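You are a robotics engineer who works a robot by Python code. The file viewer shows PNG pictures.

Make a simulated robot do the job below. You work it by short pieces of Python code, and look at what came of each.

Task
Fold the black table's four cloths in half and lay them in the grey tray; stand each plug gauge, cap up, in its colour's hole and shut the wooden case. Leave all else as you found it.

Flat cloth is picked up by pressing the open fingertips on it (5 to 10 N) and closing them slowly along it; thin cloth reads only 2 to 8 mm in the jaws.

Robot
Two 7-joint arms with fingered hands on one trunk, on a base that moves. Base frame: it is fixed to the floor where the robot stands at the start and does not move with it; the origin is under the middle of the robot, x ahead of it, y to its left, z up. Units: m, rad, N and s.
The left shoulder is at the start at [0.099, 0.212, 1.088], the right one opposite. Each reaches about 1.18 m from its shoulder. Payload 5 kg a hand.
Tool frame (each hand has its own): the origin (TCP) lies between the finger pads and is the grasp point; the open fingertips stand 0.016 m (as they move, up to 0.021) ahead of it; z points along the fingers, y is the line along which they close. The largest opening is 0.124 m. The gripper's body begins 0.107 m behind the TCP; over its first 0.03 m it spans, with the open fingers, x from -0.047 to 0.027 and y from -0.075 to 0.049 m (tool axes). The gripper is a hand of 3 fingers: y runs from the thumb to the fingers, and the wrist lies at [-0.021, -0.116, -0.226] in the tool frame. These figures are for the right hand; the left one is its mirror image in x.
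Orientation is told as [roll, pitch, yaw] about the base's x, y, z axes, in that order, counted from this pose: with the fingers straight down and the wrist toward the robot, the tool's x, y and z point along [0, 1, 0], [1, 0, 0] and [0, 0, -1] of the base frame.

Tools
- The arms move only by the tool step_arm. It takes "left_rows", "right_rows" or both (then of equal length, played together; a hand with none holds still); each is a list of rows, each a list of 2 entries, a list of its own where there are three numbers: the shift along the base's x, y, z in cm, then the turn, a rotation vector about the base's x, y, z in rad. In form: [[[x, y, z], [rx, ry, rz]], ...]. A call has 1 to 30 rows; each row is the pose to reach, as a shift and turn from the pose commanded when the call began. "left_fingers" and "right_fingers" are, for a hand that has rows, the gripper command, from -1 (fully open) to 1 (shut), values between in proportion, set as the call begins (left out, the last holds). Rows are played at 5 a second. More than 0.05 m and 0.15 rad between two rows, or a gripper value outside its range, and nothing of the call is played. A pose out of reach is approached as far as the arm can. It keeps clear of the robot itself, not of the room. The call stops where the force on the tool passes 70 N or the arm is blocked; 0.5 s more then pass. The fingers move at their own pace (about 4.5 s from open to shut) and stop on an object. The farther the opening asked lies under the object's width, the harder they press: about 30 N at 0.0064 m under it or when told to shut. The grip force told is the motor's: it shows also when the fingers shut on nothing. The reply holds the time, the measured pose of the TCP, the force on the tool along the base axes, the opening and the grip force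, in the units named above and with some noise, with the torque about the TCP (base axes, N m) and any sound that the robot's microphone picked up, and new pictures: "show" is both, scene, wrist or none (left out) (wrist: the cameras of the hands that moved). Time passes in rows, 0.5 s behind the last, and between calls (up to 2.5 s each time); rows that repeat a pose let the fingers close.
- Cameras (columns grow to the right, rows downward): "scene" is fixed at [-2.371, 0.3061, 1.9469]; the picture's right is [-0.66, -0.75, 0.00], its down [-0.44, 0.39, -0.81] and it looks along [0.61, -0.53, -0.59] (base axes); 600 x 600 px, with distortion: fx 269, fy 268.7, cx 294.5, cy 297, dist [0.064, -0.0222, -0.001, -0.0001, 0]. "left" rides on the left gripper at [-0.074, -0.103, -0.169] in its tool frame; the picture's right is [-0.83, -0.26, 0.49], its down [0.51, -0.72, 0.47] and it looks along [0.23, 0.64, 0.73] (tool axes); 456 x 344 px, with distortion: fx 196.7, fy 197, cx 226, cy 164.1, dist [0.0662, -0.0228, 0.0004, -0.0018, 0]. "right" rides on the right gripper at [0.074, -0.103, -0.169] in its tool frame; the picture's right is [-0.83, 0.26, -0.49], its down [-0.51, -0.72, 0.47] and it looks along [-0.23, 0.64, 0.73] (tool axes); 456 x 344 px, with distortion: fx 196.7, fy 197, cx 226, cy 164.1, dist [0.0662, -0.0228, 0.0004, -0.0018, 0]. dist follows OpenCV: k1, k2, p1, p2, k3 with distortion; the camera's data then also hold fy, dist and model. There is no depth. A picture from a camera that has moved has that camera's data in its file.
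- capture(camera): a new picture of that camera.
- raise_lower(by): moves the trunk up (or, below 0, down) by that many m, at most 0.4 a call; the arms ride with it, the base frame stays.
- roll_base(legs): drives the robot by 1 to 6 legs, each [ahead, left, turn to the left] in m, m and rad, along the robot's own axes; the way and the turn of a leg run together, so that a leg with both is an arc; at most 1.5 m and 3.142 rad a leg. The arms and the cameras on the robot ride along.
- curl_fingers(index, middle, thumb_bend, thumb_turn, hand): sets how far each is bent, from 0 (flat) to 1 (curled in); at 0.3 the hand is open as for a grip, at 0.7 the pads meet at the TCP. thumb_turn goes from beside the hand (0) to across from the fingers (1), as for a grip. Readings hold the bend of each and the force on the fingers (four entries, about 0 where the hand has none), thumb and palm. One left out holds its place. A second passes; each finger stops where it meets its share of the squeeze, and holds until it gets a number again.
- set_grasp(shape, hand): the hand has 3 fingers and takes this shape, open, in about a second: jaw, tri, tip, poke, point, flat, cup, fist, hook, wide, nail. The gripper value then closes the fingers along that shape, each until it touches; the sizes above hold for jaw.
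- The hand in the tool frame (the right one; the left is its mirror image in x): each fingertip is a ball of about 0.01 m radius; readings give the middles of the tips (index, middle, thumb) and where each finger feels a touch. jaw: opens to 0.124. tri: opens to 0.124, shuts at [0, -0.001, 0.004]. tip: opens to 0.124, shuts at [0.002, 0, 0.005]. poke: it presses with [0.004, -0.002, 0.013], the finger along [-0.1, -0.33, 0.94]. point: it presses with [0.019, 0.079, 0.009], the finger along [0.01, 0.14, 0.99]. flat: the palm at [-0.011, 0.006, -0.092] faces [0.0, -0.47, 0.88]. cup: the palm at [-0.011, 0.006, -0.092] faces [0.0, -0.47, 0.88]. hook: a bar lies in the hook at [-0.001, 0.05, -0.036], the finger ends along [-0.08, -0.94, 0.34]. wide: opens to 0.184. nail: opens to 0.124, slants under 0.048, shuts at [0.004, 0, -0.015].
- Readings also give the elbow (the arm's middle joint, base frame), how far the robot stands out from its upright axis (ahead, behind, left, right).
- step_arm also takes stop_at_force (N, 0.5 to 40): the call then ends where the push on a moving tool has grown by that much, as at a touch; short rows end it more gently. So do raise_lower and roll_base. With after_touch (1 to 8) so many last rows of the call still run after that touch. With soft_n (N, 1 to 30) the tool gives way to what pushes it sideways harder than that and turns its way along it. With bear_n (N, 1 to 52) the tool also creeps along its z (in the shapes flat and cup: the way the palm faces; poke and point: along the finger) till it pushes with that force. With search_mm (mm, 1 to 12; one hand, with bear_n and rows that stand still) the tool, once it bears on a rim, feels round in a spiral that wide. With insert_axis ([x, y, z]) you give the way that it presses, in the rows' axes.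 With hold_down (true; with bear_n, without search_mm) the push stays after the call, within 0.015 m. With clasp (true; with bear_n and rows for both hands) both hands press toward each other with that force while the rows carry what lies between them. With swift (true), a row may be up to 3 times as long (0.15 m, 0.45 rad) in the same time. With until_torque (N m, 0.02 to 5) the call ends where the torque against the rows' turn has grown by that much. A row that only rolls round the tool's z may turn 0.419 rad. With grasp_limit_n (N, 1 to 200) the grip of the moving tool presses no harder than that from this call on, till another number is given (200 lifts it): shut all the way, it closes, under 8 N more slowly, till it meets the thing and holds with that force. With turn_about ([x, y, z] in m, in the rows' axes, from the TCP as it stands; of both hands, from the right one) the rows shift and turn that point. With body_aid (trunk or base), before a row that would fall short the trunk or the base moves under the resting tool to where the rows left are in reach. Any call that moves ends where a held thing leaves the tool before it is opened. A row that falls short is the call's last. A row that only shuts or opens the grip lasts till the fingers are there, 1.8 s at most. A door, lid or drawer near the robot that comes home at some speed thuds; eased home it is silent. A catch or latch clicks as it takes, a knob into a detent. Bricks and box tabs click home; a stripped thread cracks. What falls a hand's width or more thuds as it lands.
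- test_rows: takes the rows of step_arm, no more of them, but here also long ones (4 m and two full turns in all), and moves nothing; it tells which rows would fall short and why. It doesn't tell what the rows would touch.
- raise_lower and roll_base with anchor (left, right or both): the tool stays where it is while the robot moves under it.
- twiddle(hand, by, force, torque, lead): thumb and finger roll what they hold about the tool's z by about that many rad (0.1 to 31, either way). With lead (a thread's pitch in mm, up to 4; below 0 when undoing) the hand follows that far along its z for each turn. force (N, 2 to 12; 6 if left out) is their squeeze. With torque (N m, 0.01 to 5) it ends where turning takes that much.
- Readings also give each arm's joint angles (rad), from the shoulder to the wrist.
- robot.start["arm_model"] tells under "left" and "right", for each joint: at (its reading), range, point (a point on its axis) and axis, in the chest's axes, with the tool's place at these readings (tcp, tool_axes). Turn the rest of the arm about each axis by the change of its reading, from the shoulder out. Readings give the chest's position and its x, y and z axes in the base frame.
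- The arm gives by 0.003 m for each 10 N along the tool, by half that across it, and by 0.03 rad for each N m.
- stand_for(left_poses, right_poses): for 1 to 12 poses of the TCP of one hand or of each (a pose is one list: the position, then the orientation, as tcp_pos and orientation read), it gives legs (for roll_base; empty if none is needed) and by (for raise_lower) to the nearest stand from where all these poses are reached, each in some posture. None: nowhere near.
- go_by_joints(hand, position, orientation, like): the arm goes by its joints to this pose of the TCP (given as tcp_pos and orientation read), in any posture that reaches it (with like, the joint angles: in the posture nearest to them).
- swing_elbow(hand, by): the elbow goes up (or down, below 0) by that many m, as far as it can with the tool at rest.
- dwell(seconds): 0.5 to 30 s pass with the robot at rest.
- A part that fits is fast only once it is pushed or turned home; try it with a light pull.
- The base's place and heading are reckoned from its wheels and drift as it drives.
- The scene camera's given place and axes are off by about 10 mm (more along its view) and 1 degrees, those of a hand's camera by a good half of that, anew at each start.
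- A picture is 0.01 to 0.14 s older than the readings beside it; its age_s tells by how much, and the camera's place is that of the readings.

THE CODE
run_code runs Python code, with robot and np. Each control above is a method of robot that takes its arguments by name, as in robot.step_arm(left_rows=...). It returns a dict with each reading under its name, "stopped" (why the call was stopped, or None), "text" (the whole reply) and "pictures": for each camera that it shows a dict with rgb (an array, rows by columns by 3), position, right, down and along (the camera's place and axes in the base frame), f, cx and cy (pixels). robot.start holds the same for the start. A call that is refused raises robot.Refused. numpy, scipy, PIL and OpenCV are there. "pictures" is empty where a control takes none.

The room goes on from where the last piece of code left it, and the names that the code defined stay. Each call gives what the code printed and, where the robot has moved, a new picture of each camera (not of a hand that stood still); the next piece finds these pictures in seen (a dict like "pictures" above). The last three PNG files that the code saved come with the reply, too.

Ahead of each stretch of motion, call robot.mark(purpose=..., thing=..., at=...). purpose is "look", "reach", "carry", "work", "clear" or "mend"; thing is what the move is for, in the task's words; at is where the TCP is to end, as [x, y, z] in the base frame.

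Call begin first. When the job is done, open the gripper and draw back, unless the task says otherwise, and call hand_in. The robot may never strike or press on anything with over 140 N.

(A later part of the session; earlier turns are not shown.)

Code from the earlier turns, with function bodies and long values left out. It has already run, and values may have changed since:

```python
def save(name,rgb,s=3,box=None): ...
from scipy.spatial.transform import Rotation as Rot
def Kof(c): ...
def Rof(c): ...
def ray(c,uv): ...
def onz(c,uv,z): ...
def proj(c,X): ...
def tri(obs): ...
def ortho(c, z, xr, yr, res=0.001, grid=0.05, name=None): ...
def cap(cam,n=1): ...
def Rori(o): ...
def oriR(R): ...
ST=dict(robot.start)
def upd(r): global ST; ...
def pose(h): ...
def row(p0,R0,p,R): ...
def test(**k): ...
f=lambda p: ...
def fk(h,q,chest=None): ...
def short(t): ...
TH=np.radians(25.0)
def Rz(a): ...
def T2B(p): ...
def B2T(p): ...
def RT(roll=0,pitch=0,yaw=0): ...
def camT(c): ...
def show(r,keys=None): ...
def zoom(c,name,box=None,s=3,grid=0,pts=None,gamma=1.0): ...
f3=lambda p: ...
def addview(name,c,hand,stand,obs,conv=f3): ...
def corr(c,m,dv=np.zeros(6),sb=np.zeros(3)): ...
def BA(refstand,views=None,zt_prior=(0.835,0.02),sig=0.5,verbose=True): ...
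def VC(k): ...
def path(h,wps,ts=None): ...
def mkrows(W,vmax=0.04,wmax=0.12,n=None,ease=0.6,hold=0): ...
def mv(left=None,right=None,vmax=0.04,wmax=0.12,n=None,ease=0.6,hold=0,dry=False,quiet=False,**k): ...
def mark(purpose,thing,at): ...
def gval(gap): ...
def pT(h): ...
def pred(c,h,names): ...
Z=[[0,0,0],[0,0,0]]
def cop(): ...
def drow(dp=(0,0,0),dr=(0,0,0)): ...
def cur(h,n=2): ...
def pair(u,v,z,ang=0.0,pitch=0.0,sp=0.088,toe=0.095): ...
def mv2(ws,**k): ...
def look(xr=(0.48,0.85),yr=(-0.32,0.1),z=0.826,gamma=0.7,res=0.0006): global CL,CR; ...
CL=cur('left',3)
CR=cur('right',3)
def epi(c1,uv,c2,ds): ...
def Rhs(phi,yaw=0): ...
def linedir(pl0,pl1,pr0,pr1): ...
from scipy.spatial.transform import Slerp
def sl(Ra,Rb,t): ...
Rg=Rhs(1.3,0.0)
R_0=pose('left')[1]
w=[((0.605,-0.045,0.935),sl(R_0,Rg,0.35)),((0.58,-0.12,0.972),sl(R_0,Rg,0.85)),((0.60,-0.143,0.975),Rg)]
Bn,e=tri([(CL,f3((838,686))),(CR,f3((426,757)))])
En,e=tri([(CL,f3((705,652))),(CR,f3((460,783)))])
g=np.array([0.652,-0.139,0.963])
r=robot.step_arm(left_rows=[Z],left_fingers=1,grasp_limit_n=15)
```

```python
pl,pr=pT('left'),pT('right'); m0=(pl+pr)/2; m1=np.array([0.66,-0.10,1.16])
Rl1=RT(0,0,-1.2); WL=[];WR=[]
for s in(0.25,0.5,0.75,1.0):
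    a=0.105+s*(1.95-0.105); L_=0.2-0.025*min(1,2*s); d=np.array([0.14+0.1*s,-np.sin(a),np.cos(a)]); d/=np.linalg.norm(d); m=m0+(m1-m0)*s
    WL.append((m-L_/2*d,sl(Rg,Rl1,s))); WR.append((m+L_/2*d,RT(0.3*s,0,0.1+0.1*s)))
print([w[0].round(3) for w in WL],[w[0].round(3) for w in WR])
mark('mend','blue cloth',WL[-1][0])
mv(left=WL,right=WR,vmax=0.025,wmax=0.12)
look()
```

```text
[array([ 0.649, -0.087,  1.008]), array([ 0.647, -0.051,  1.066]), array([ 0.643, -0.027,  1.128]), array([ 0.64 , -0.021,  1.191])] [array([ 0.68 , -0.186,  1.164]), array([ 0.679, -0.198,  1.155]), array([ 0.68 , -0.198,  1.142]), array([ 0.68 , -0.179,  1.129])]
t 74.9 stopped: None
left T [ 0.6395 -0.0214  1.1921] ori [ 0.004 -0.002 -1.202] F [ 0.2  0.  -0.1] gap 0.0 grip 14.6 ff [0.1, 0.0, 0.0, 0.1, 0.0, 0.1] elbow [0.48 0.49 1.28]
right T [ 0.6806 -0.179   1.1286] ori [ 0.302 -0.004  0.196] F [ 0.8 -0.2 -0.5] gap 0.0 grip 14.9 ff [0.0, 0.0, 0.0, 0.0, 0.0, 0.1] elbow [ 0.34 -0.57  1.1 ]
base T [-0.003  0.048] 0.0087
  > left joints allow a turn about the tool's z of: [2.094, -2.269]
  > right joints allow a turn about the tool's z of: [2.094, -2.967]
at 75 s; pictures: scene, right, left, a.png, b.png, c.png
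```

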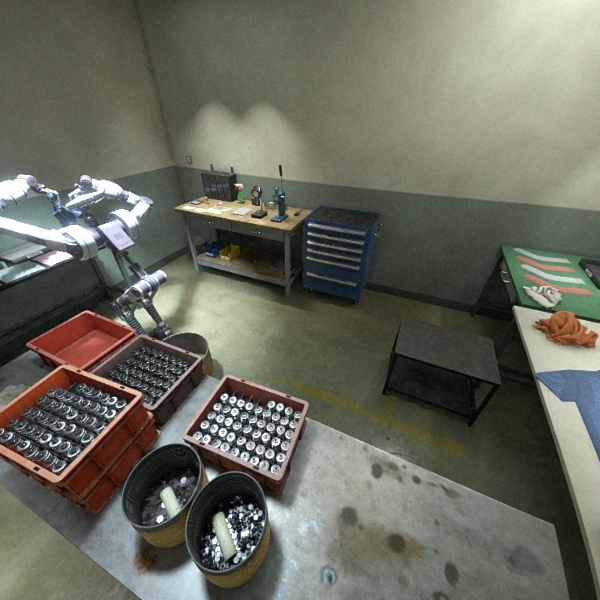

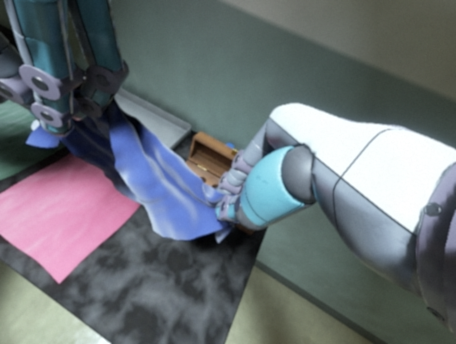

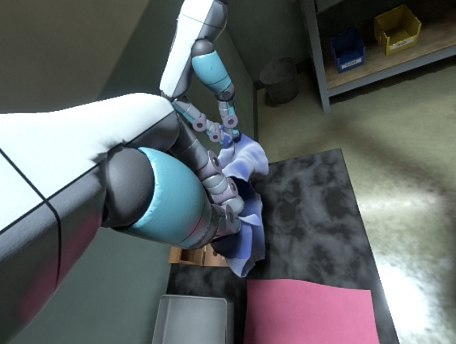

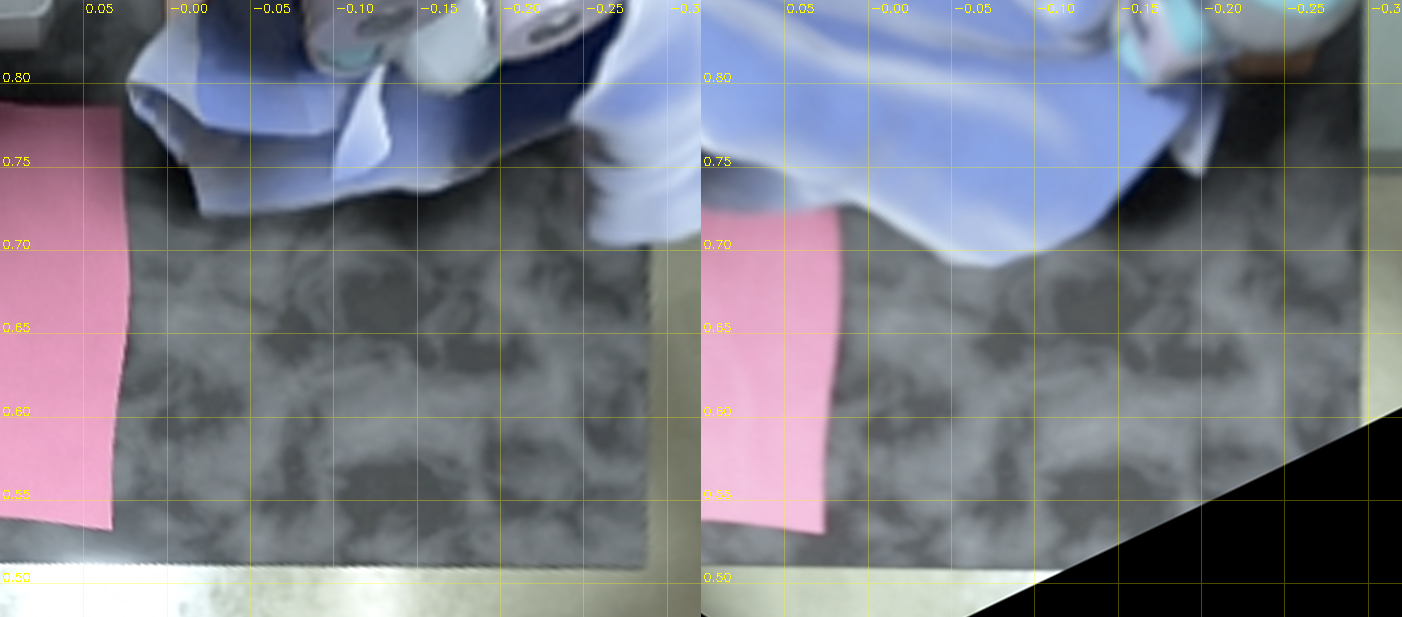

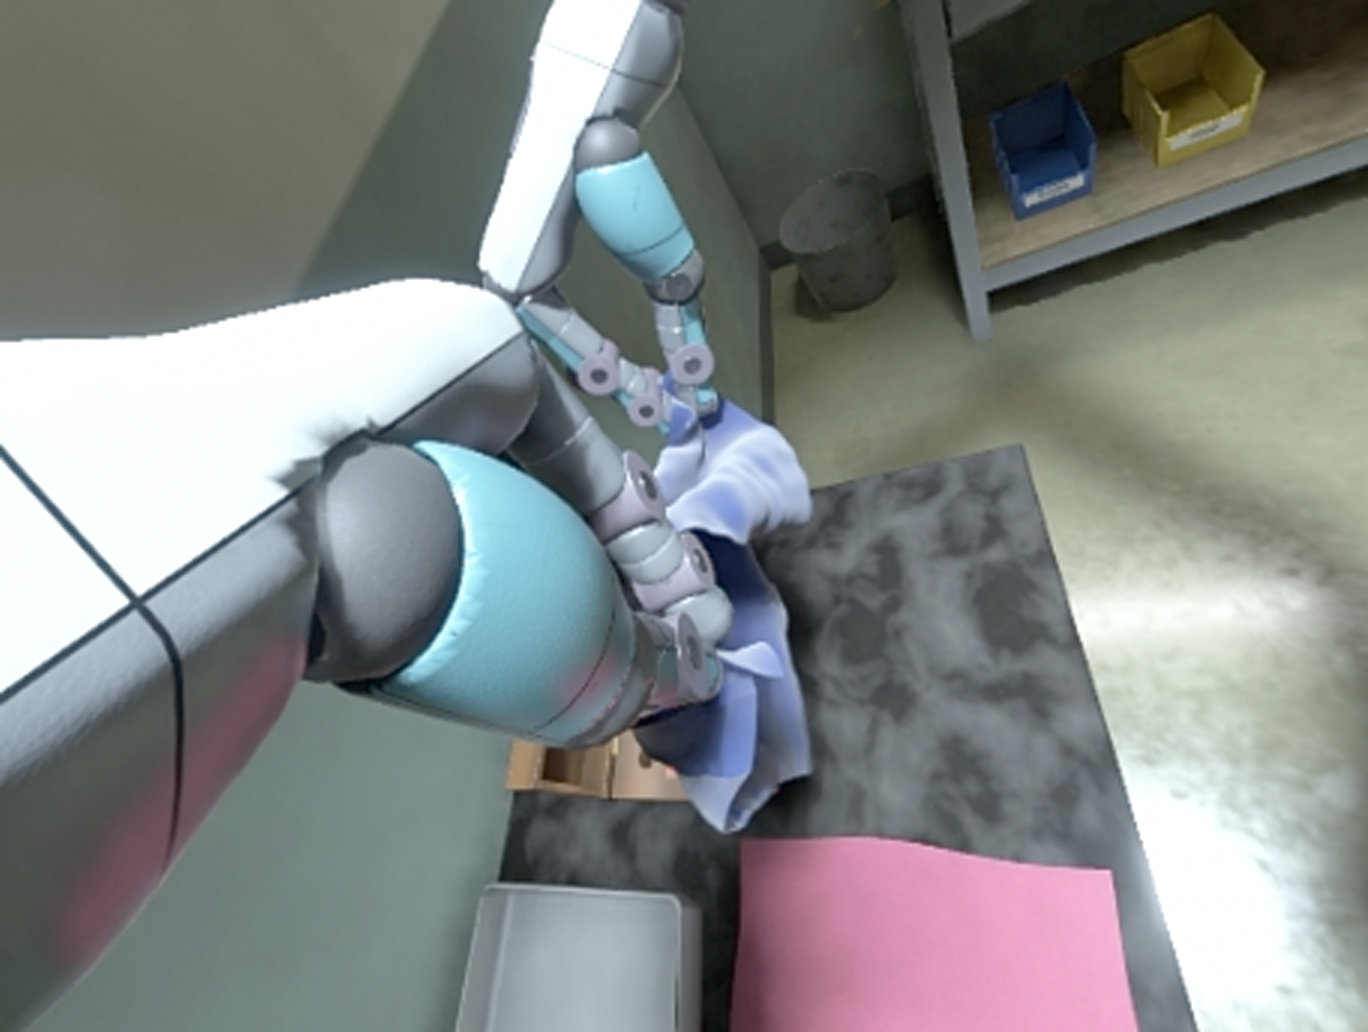

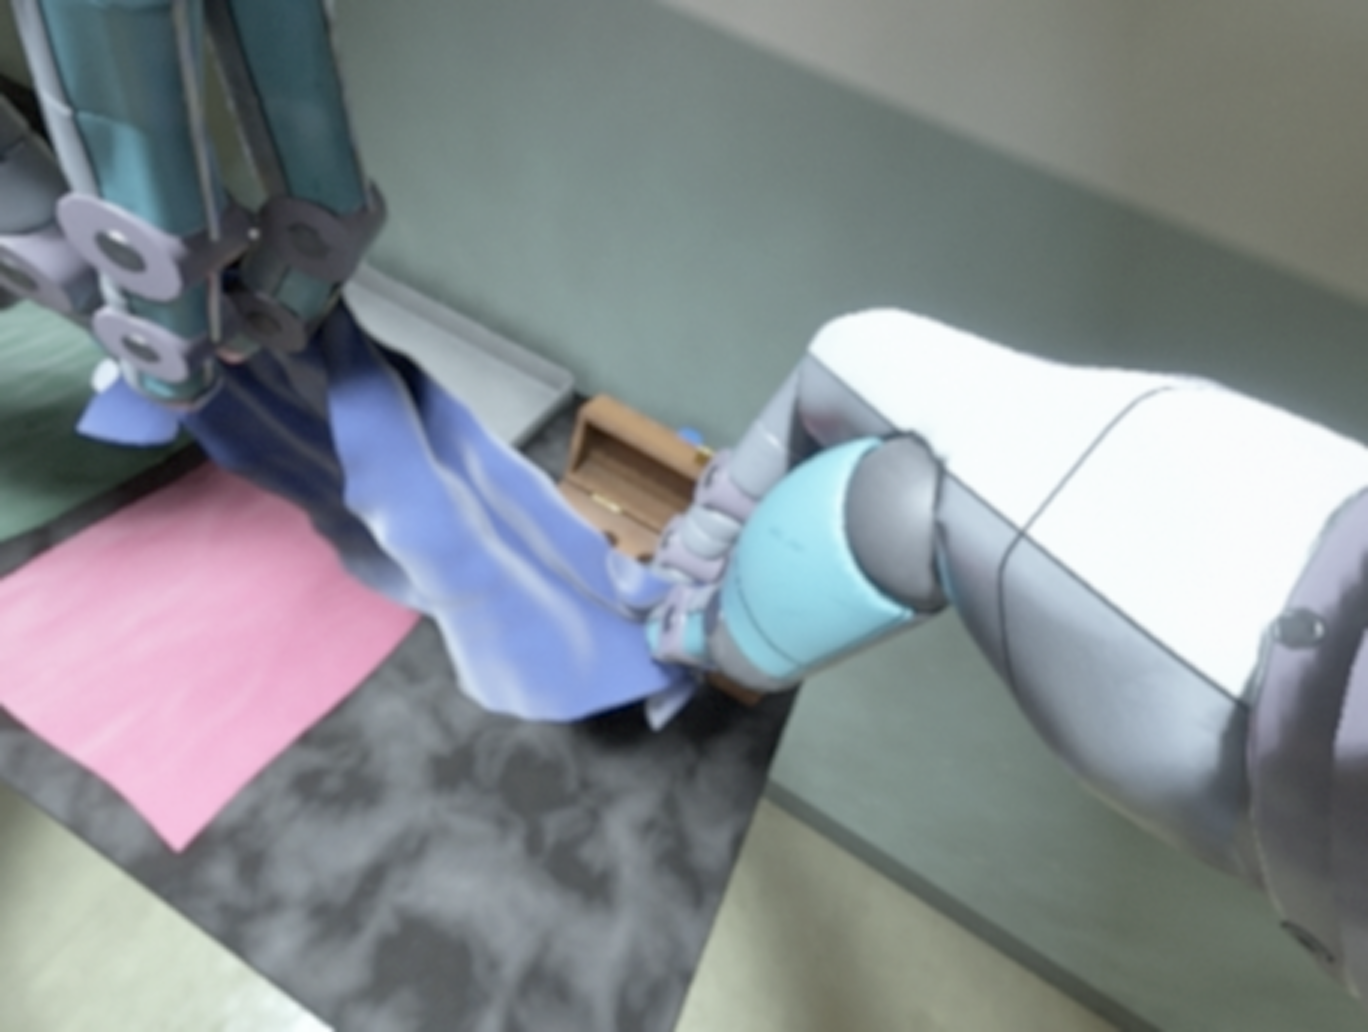

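```python
mark('mend','blue cloth',(0.64,-0.22,0.99))
r=robot.step_arm(right_rows=[Z],right_fingers=gval(0.05)); upd(r)
mv(left=[((0.645,-0.03,1.20),RT(-0.25,0,-0.7)),((0.65,-0.04,1.205),RT(-0.7,0,-0.1))],right=[((0.66,-0.235,1.10),RT(0.7,0,0.15)),((0.65,-0.22,0.995),RT(1.25,0,0.0))],vmax=0.025,wmax=0.12,hold=3)
look()
```

```text
t 80.0 stopped: None
left T [ 0.6497 -0.0401  1.2048] ori [-0.703  0.002 -0.104] F [ 0.2  0.5 -0.3] gap 0.0 grip 14.5 ff [0.0, 0.0, 0.1, 0.0, 0.0, 0.0] elbow [0.44 0.55 1.26]
right T [ 0.6497 -0.22    0.9946] ori [1.25  0.002 0.004] F [ 1.9  0.1 -0.6] gap 0.049 grip 0.1 ff [0.1, 0.0, 0.0, 0.0, 0.0, 0.1] elbow [ 0.14 -0.64  1.08]
base T [-0.003  0.048] 0.0087
  > left joints allow a turn about the tool's z of: [4.189, -2.094]
  > right joints allow a turn about the tool's z of: [0.0, 0.0]
at 80 s; pictures: scene, right, left, a.png, b.png, c.png
```

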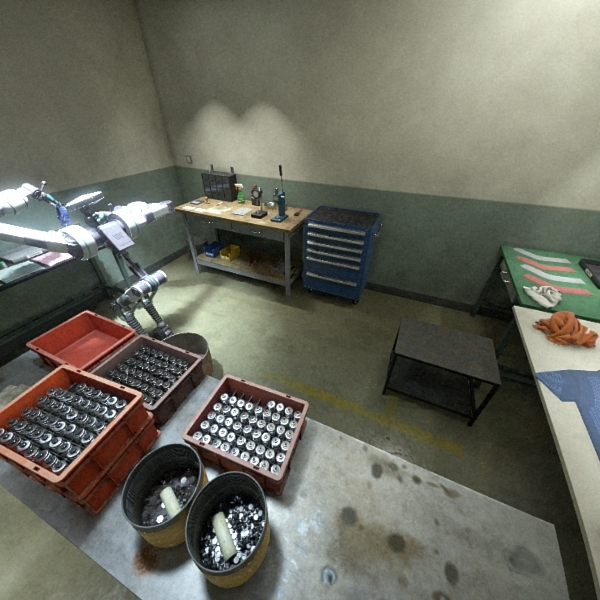

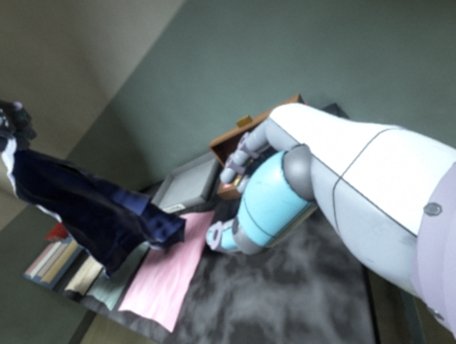

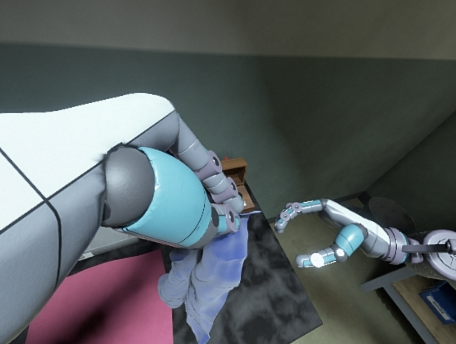

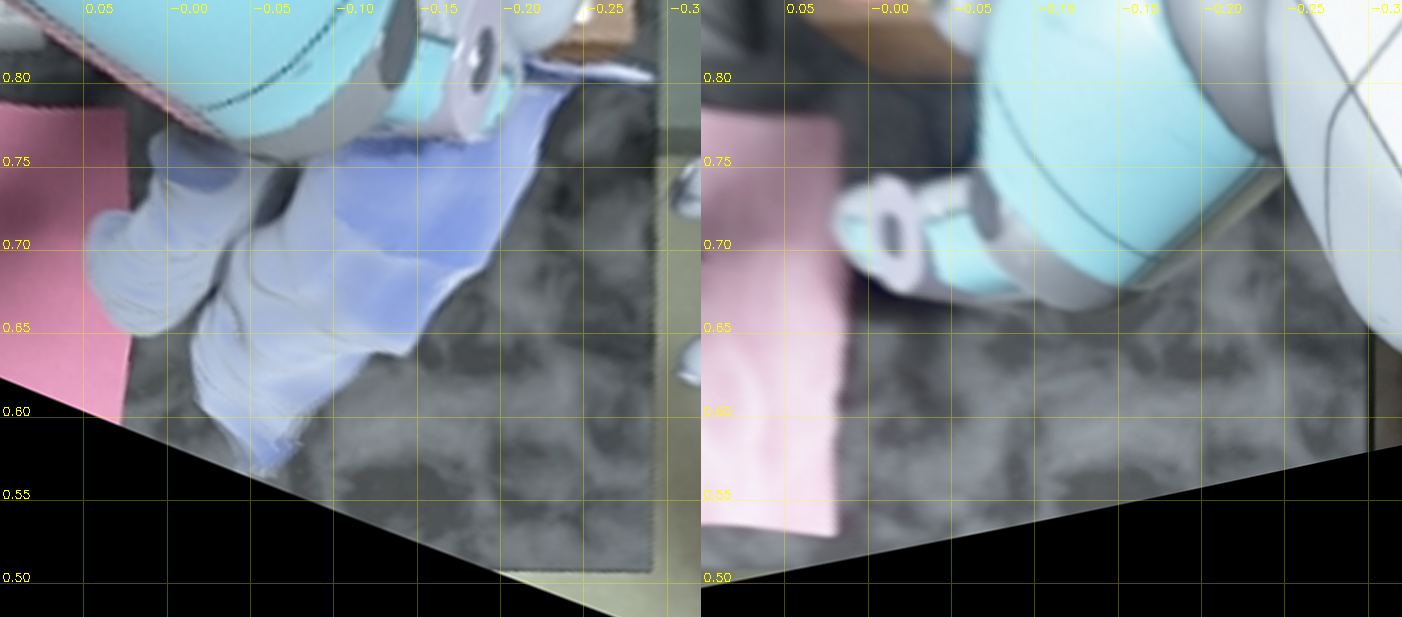

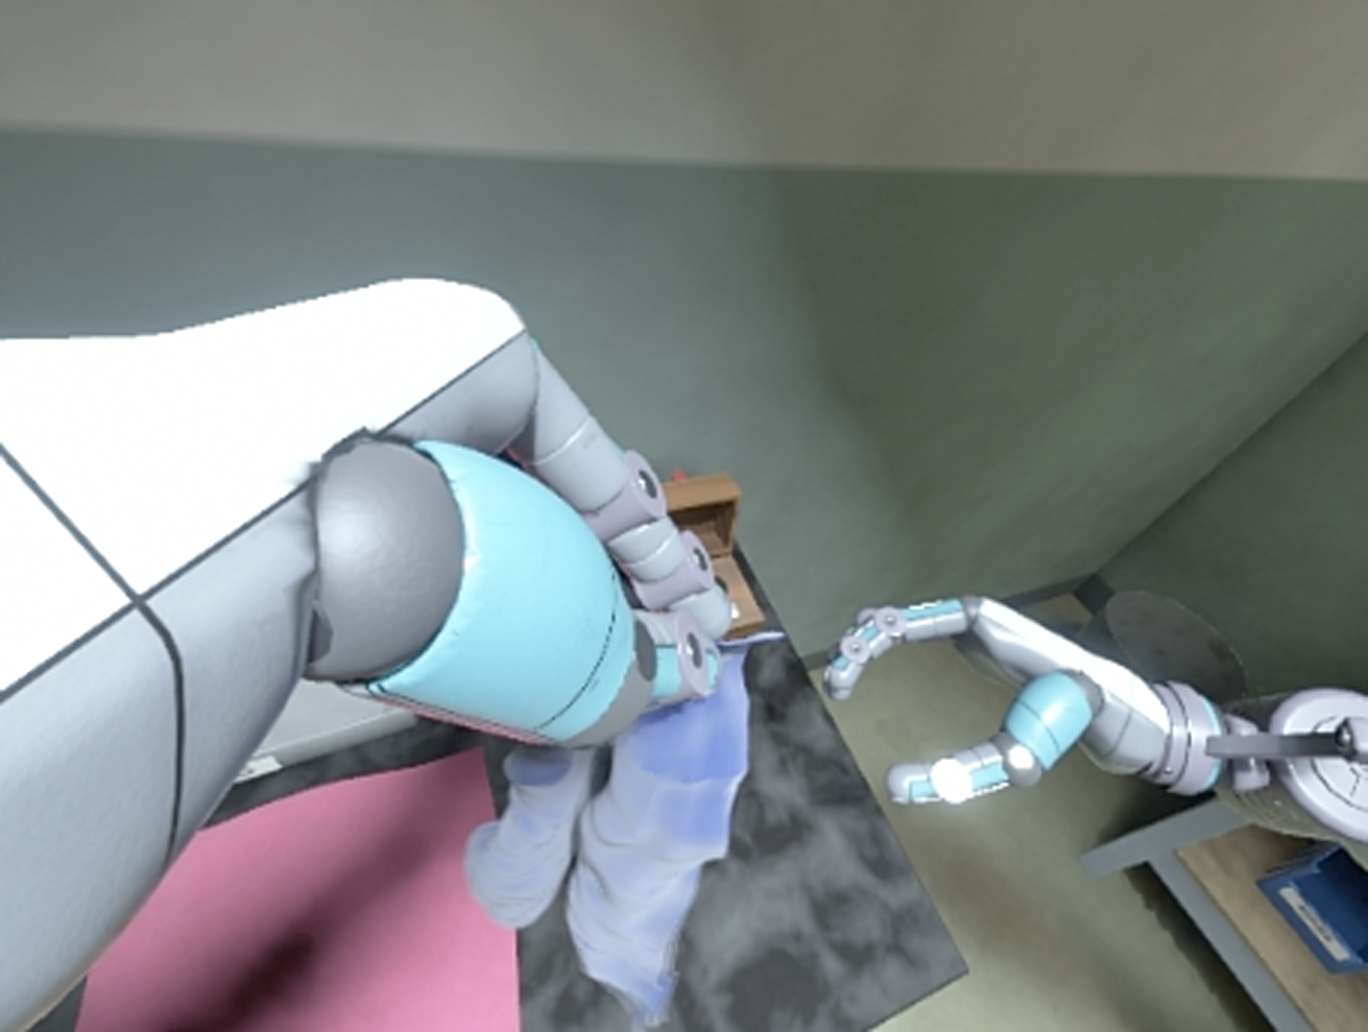

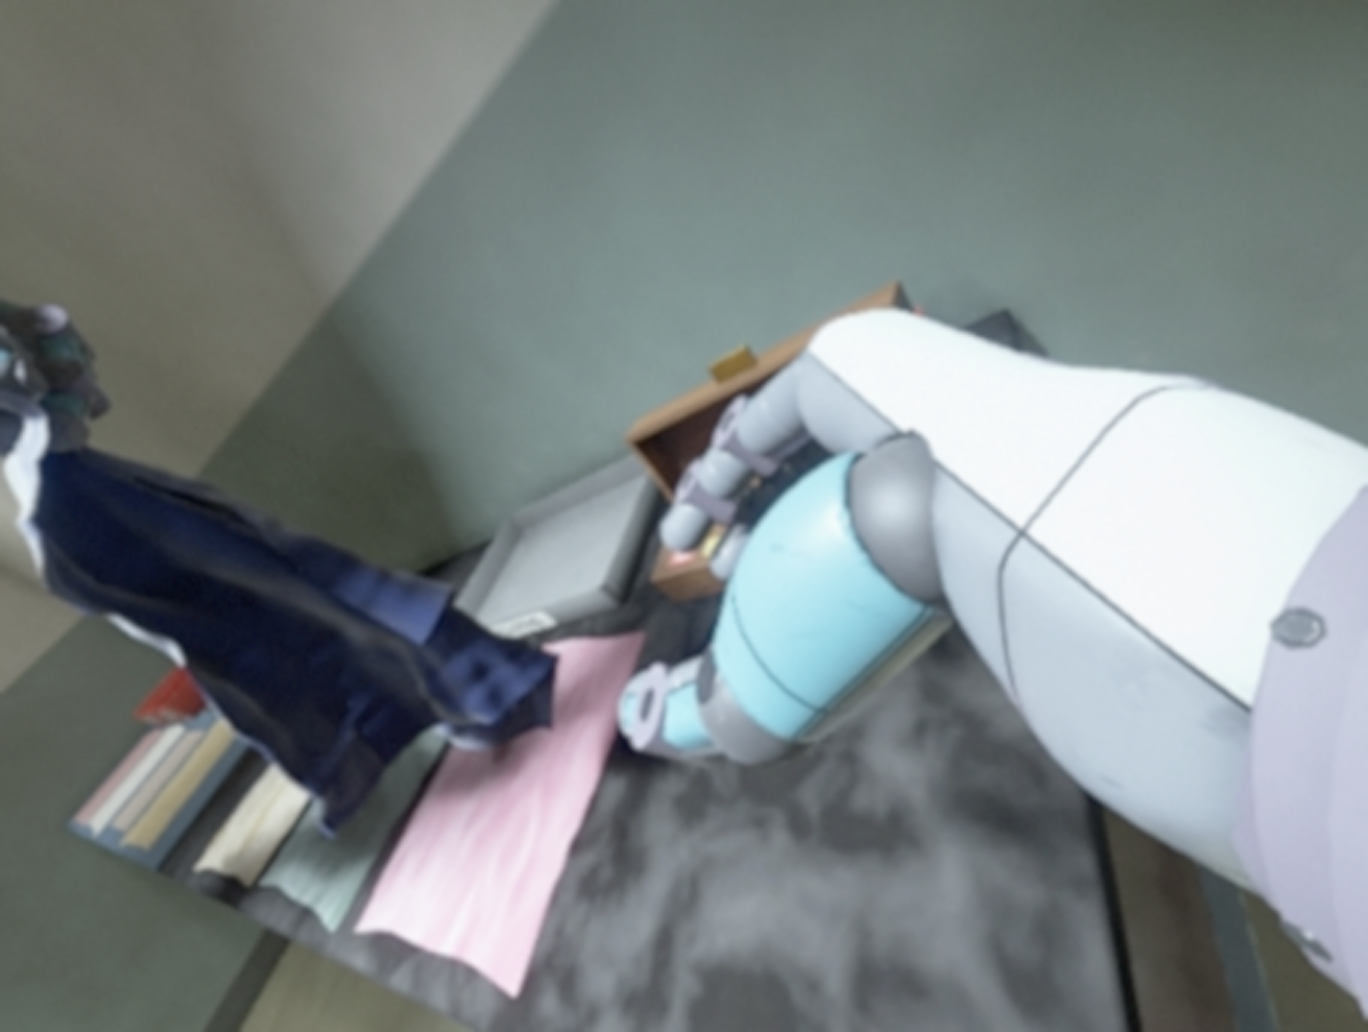

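```python
LR=CL
print([onz(LR,f3((680,476)),z).round(3) for z in(0.86,0.87,0.88)])
CL=cur('left',3); CR=cur('right',3)
zoom(CL,'a.png',(140,195,280,344),7,grid=10); zoom(CR,'b.png',(0,120,210,300),6,grid=10,gamma=0.5)
print(ST['right_joint angles'])
```

```text
[array([ 1.026, -0.252,  0.86 ]), array([ 1.017, -0.247,  0.87 ]), array([ 1.008, -0.241,  0.88 ])]
[1.522, 1.566, -0.988, 2.103, 2.604, -0.393, 0.229]
at 83 s; pictures: a.png, b.png
```

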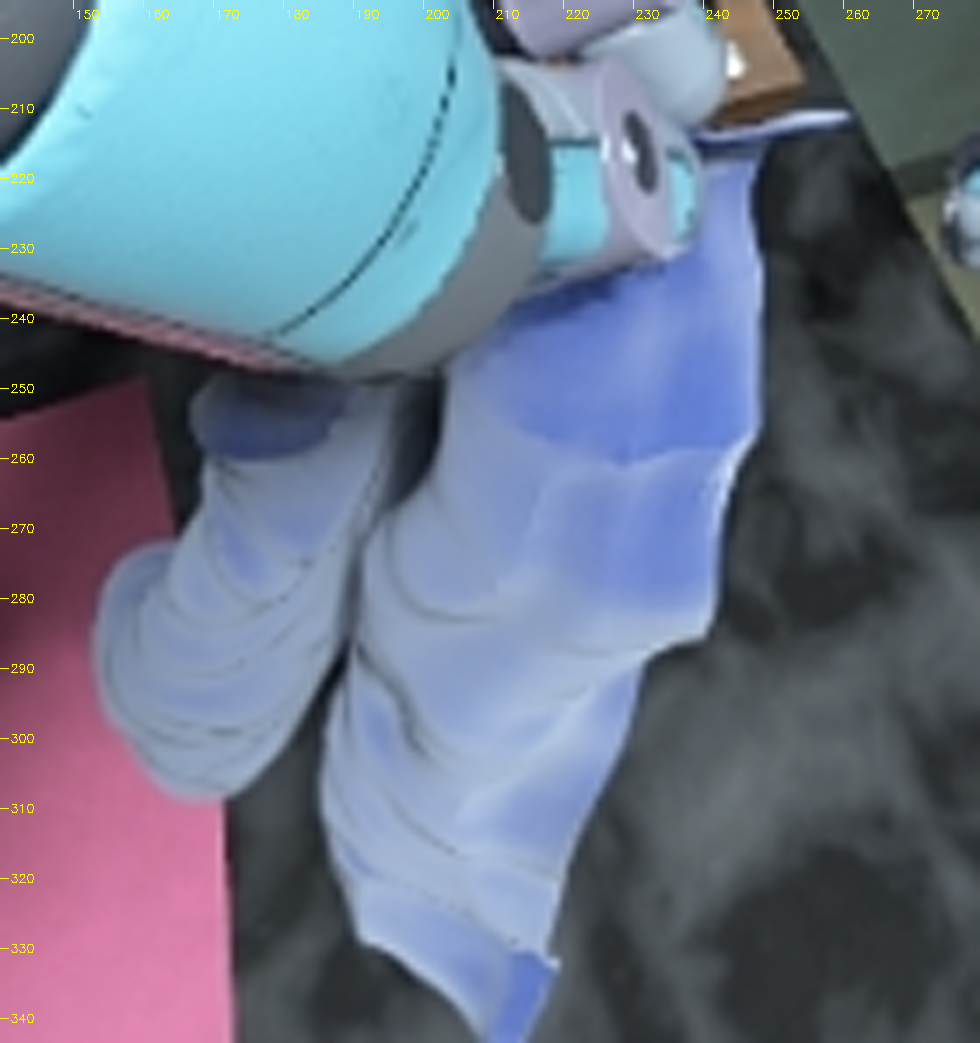

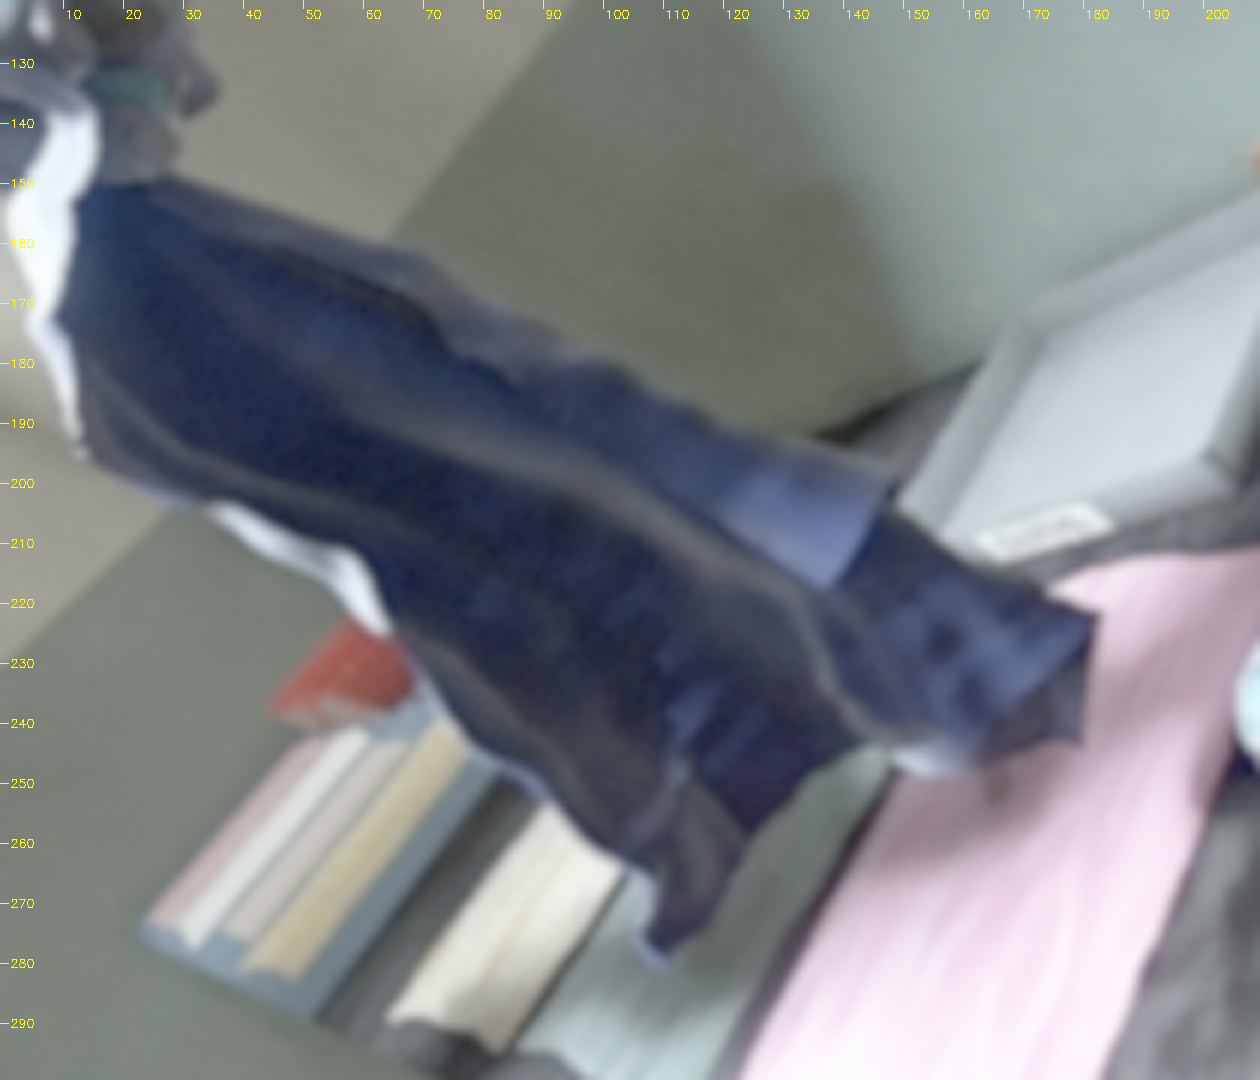

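```python
for n,a,b in [('A',(212,348),(109,281)),('up1',(219,332),(107,266)),('up2',(240,286),(12,195)),('up3',(247,257),(4,172)),('low1',(191,329),(124,259)),('low2',(186,310),(135,247)),('lobe',(168,309),(157,248))]:
    x,e=tri([(CL,a),(CR,b)]); print(n,x.round(3),np.round(e,4),'from pinch',np.linalg.norm(x-pT('left')).round(3))
zoom(CL,'a.png',(140,195,280,344),7,grid=10,pts=np.vstack([epi(CR,uv,CL,np.arange(0.2,0.4,0.01)) for uv in[(109,281),(107,266),(124,259),(90,251),(64,225),(12,195),(142,245)]]));
print(CR['position'])
```

```text
A [ 0.559 -0.023  0.994] [0.0011 0.0011] from pinch 0.23
up1 [ 0.572 -0.035  1.012] [0.0002 0.0002] from pinch 0.208
up2 [ 0.594 -0.047  1.147] [0.0013 0.0013] from pinch 0.081
up3 [ 0.609 -0.057  1.168] [0.0006 0.0006] from pinch 0.058
low1 [ 0.591 -0.002  0.983] [0.0004 0.0004] from pinch 0.233
low2 [ 0.615 -0.     0.977] [0.0011 0.0011] from pinch 0.234
lobe [0.635 0.026 0.925] [0.0003 0.0003] from pinch 0.288
[ 0.53682977 -0.36844426  1.12320673]
at 83 s; pictures: a.png
```

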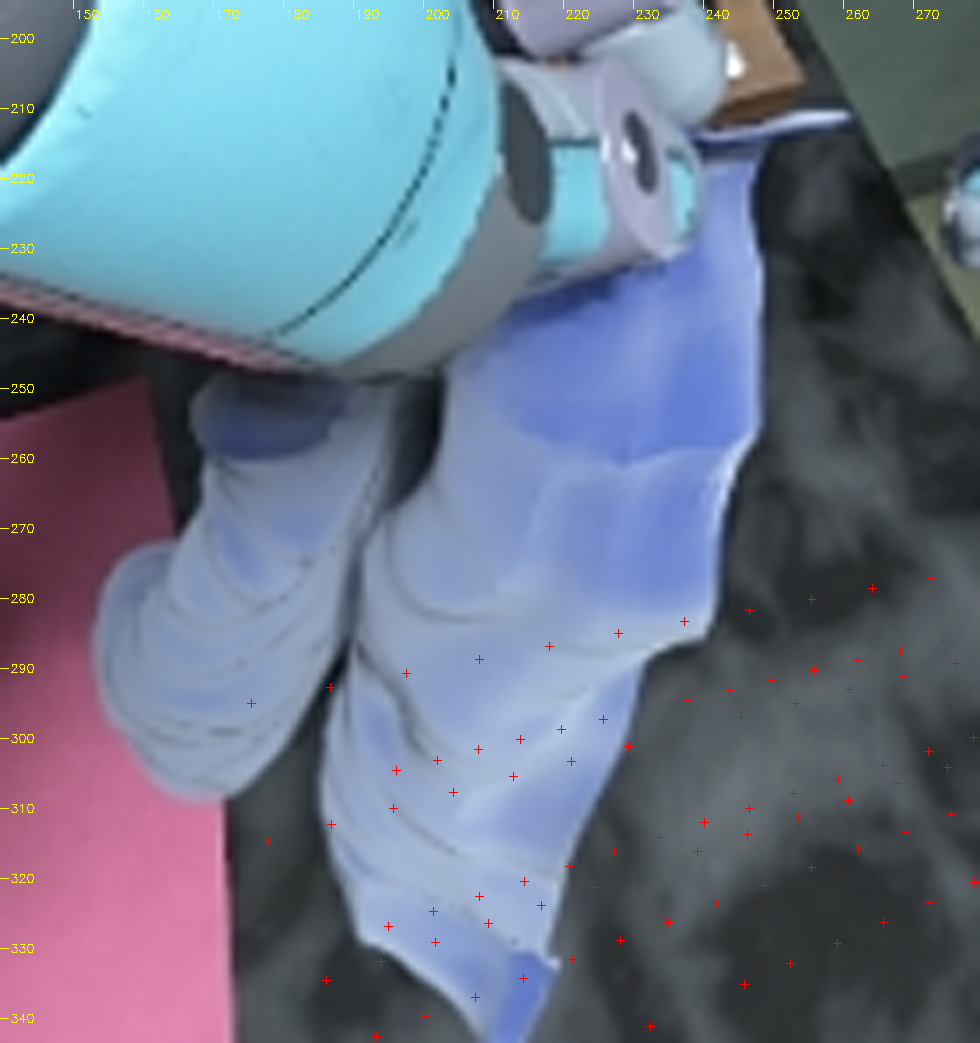

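```python
mark('mend','blue cloth',(0.635,-0.075,1.02))
mv(left=[((0.70,-0.05,1.22),RT(-0.7,0,0.45))],right=[((0.59,-0.16,1.035),RT(1.3,0,-0.5))],wmax=0.06,hold=3)
r=robot.dwell(seconds=1.0); upd(r)
CL=cur('left',3); CR=cur('right',3)
zoom(CL,'a.png',(140,195,340,344),6,grid=10); zoom(CR,'b.png',(60,100,280,320),5,grid=10,gamma=0.5)
```

```text
Traceback (most recent call last):
  File "code41", line 3, in <module>
    mv(left=[((0.70,-0.05,1.22),RT(-0.7,0,0.45))],right=[((0.59,-0.16,1.035),RT(1.3,0,-0.5))],wmax=0.06,hold=3)
    ~~^^^^^^^^^^^^^^^^^^^^^^^^^^^^^^^^^^^^^^^^^^^^^^^^^^^^^^^^^^^^^^^^^^^^^^^^^^^^^^^^^^^^^^^^^^^^^^^^^^^^^^^^^
  File "code11", line 28, in mv
    if 'every row is in reach' not in t: raise Exception(t)
                                         ^^^^^^^^^^^^^^^^^^
Exception: right hand would fall short: row 10, 11, 12, 13, 14, 15 (row 10: joint 4 at its end (1 is at the shoulder); short by 0.009 m and 0.052 rad; the last pose is in reach with the trunk moved by 0.15 m; with body_aid the robot looks for a place from which the rows are in reach)
left fingertips at the last pose, as now bent (base frame): [[0.666, 0.246, 1.222], [0.653, 0.258, 1.205], [0.651, 0.243, 1.215]]
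right fingertips at the last pose, as now bent (base frame): [[0.636, 0.109, 1.041], [0.637, 0.103, 1.018], [0.566, 0.111, 1.034]]
at 83 s; pictures: scene
```

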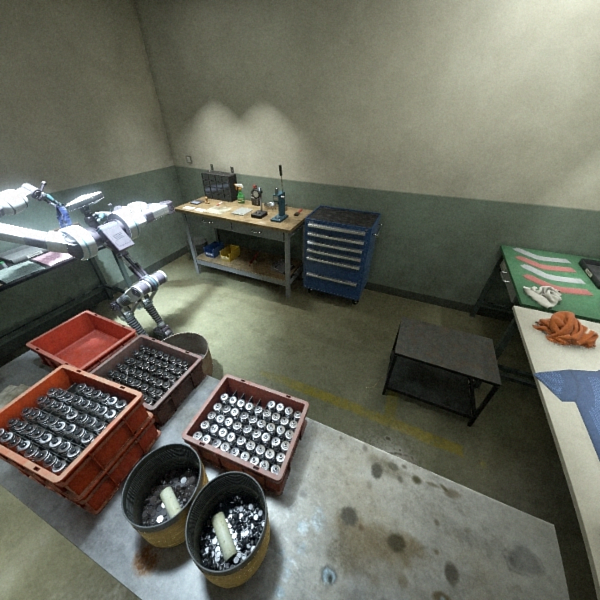

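```python
mark('mend','blue cloth',(0.705,-0.075,1.03))
mv(left=[((0.77,-0.05,1.23),RT(-0.7,0,0.5))],right=[((0.665,-0.165,1.045),RT(1.3,0,-0.45))],wmax=0.07,hold=3)
CL=cur('left',1); CL=cur('left',3); CR=cur('right',3)
zoom(CL,'a.png',(140,195,340,344),6,grid=10); zoom(CR,'b.png',(60,100,280,320),5,grid=10,gamma=0.5)
```

```text
t 86.4 stopped: None
left T [ 0.7702 -0.0496  1.2296] ori [-0.703  0.     0.508] F [ 0.1  0.3 -0.1] gap 0.0 grip 15.0 ff [0.0, 0.0, 0.0, 0.1, 0.1, 0.1] elbow [0.49 0.45 1.29]
right T [ 0.6648 -0.1648  1.0456] ori [ 1.299  0.002 -0.454] F [ 3.  -0.4 -0.1] gap 0.049 grip 0.1 ff [0.0, 0.0, 0.0, 0.0, 0.0, 0.0] elbow [ 0.16 -0.64  1.07]
base T [-0.003  0.048] 0.0087
  > left joints allow a turn about the tool's z of: [1.396, -1.222]
  > right joints allow a turn about the tool's z of: [1.92, -0.349]
at 87 s; pictures: scene, right, left, a.png, b.png
```

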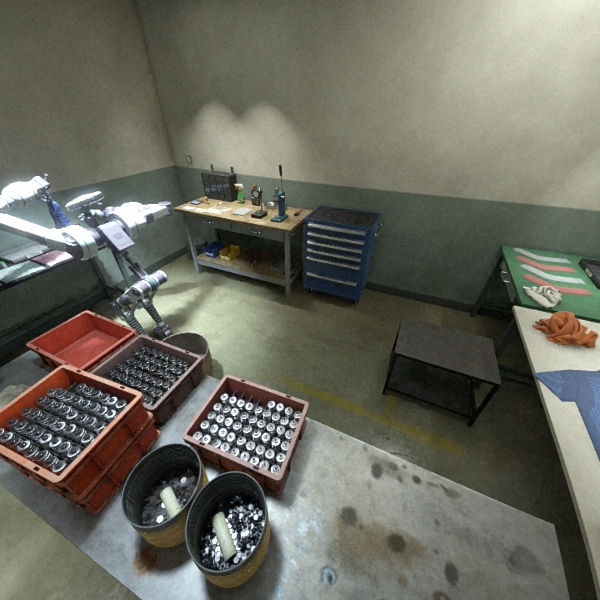

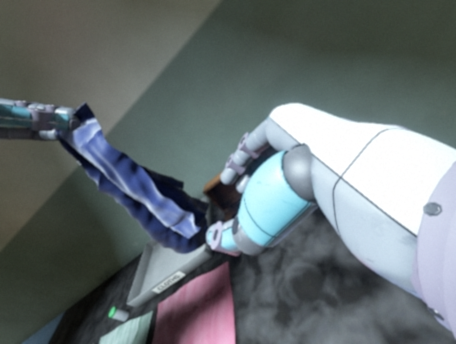

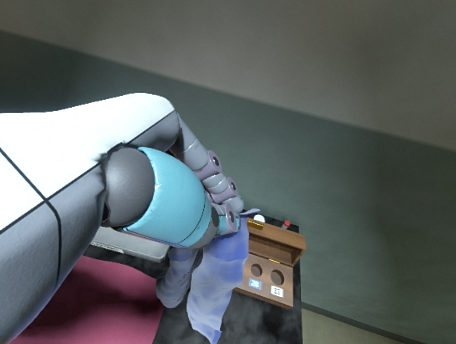

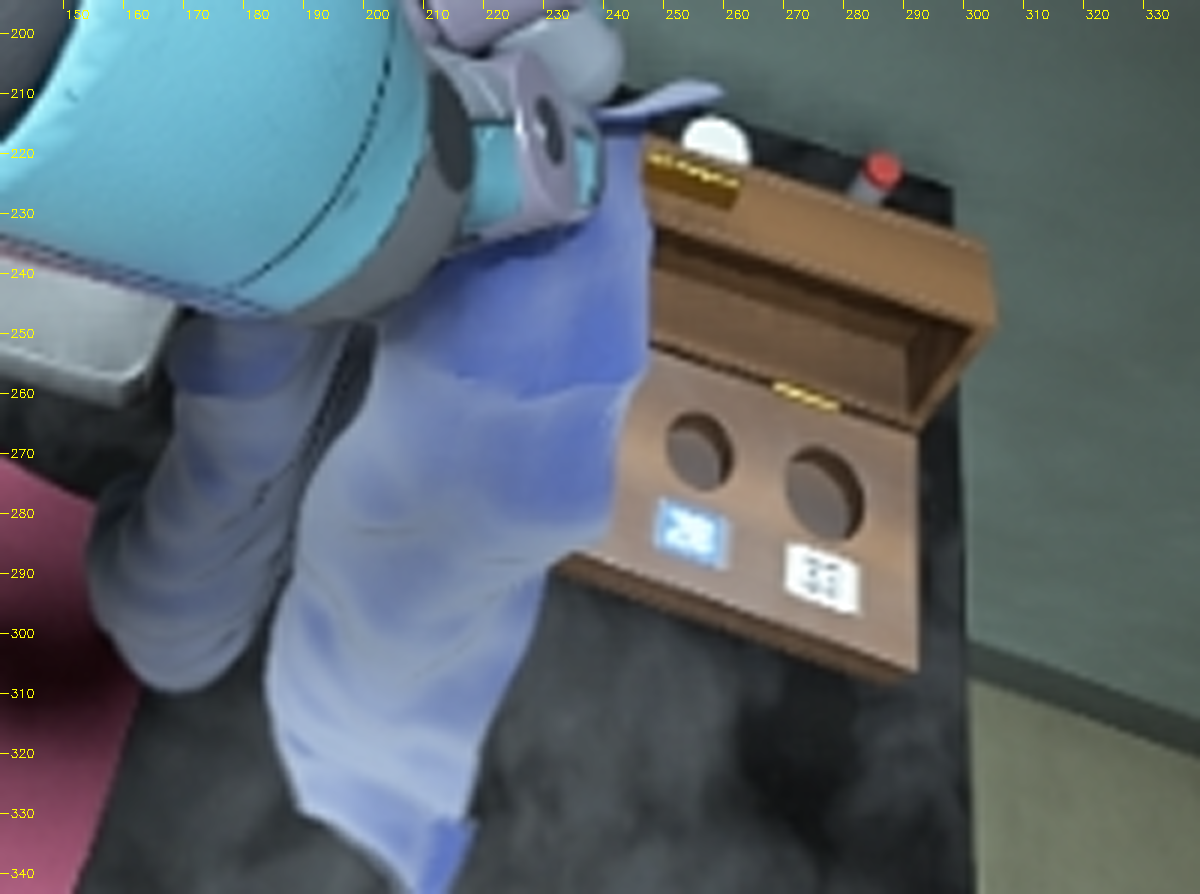

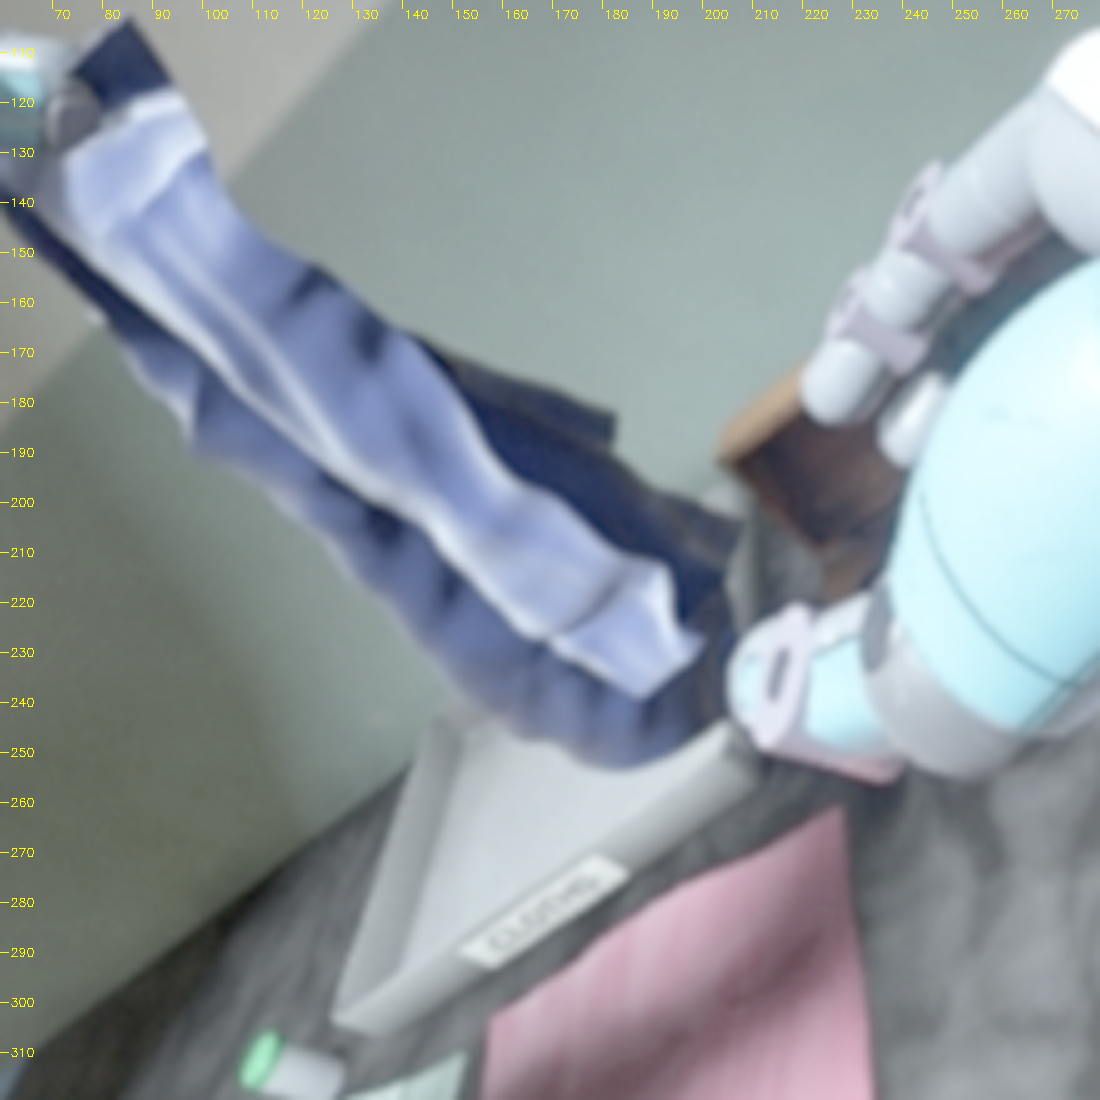

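```python
LW=CL
Q={}
for n,a,b in [('A',(210.5,348),(199.5,227)),('up1',(218.5,331.5),(192,213)),('low1',(189,329),(188,239.5)),('up2',(224,305),(163,197))]:
    x,e=tri([(CL,a),(CR,b)]); Q[n]=x; print(n,x.round(3),np.round(e,4))
p,R=pose('right'); R=Rz(-TH)@R; p=B2T(p)
for n in Q: print(n,'in right tool frame',(R.T@(Q[n]-p)).round(3))
```

```text
A [ 0.69  -0.088  1.019] [0.0036 0.0036]
up1 [ 0.705 -0.091  1.037] [0.0014 0.0014]
low1 [ 0.701 -0.05   1.006] [0.0015 0.0015]
up2 [ 0.722 -0.081  1.081] [0.0058 0.0058]
A in right tool frame [-0.004 -0.012  0.084]
up1 in right tool frame [0.014 0.004 0.084]
low1 in right tool frame [-0.006 -0.018  0.125]
up2 in right tool frame [0.061 0.014 0.087]
at 87 s; pictures: none, as the robot has not moved
```

```python
g=p+R@np.array([0.02,0.0,0.103]); print(g)
mark('mend','blue cloth',g)
mv(right=[(p+R@np.array([0.018,0.0,0.05]),pose('right')[1]),(g,pose('right')[1])],vmax=0.02,quiet=True)
zoom(cur('right'),'a.png',gamma=0.7)
r=robot.step_arm(right_rows=[Z],right_fingers=1); show(r); print(ST['right_fingertips'],ST['right_bend'])
zoom(cur('left'),'b.png');zoom(cur('right'),'c.png',gamma=0.7);
```

```text
[ 0.71072139 -0.07082842  1.03721421]
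t 90.9 stopped: None
left T [ 0.7702 -0.0496  1.2295] ori [-0.703  0.     0.508] F [-0.   0.4 -0.1] gap 0.0 grip 14.9 ff [0.0, 0.1, 0.0, 0.0, 0.0, 0.0] elbow [0.49 0.45 1.29]
right T [ 0.7109 -0.0709  1.0364] ori [ 1.299  0.002 -0.454] F [ 2.9 -0.5  0.1] gap 0.0 grip 3.4 ff [0.0, 0.1, 0.1, 0.0, 0.0, 0.0] elbow [ 0.28 -0.59  1.  ]
base T [-0.003  0.048] 0.0087
  > right joints allow a turn about the tool's z of: [1.396, -6.283]
[[0.0076, 0.0084, 0.0063], [-0.0161, 0.0046, 0.0046], [0.0002, -0.0096, 0.005]] [0.67, 0.71, 0.7, 1.0]
at 92 s; pictures: scene, right, a.png, b.png, c.png
```

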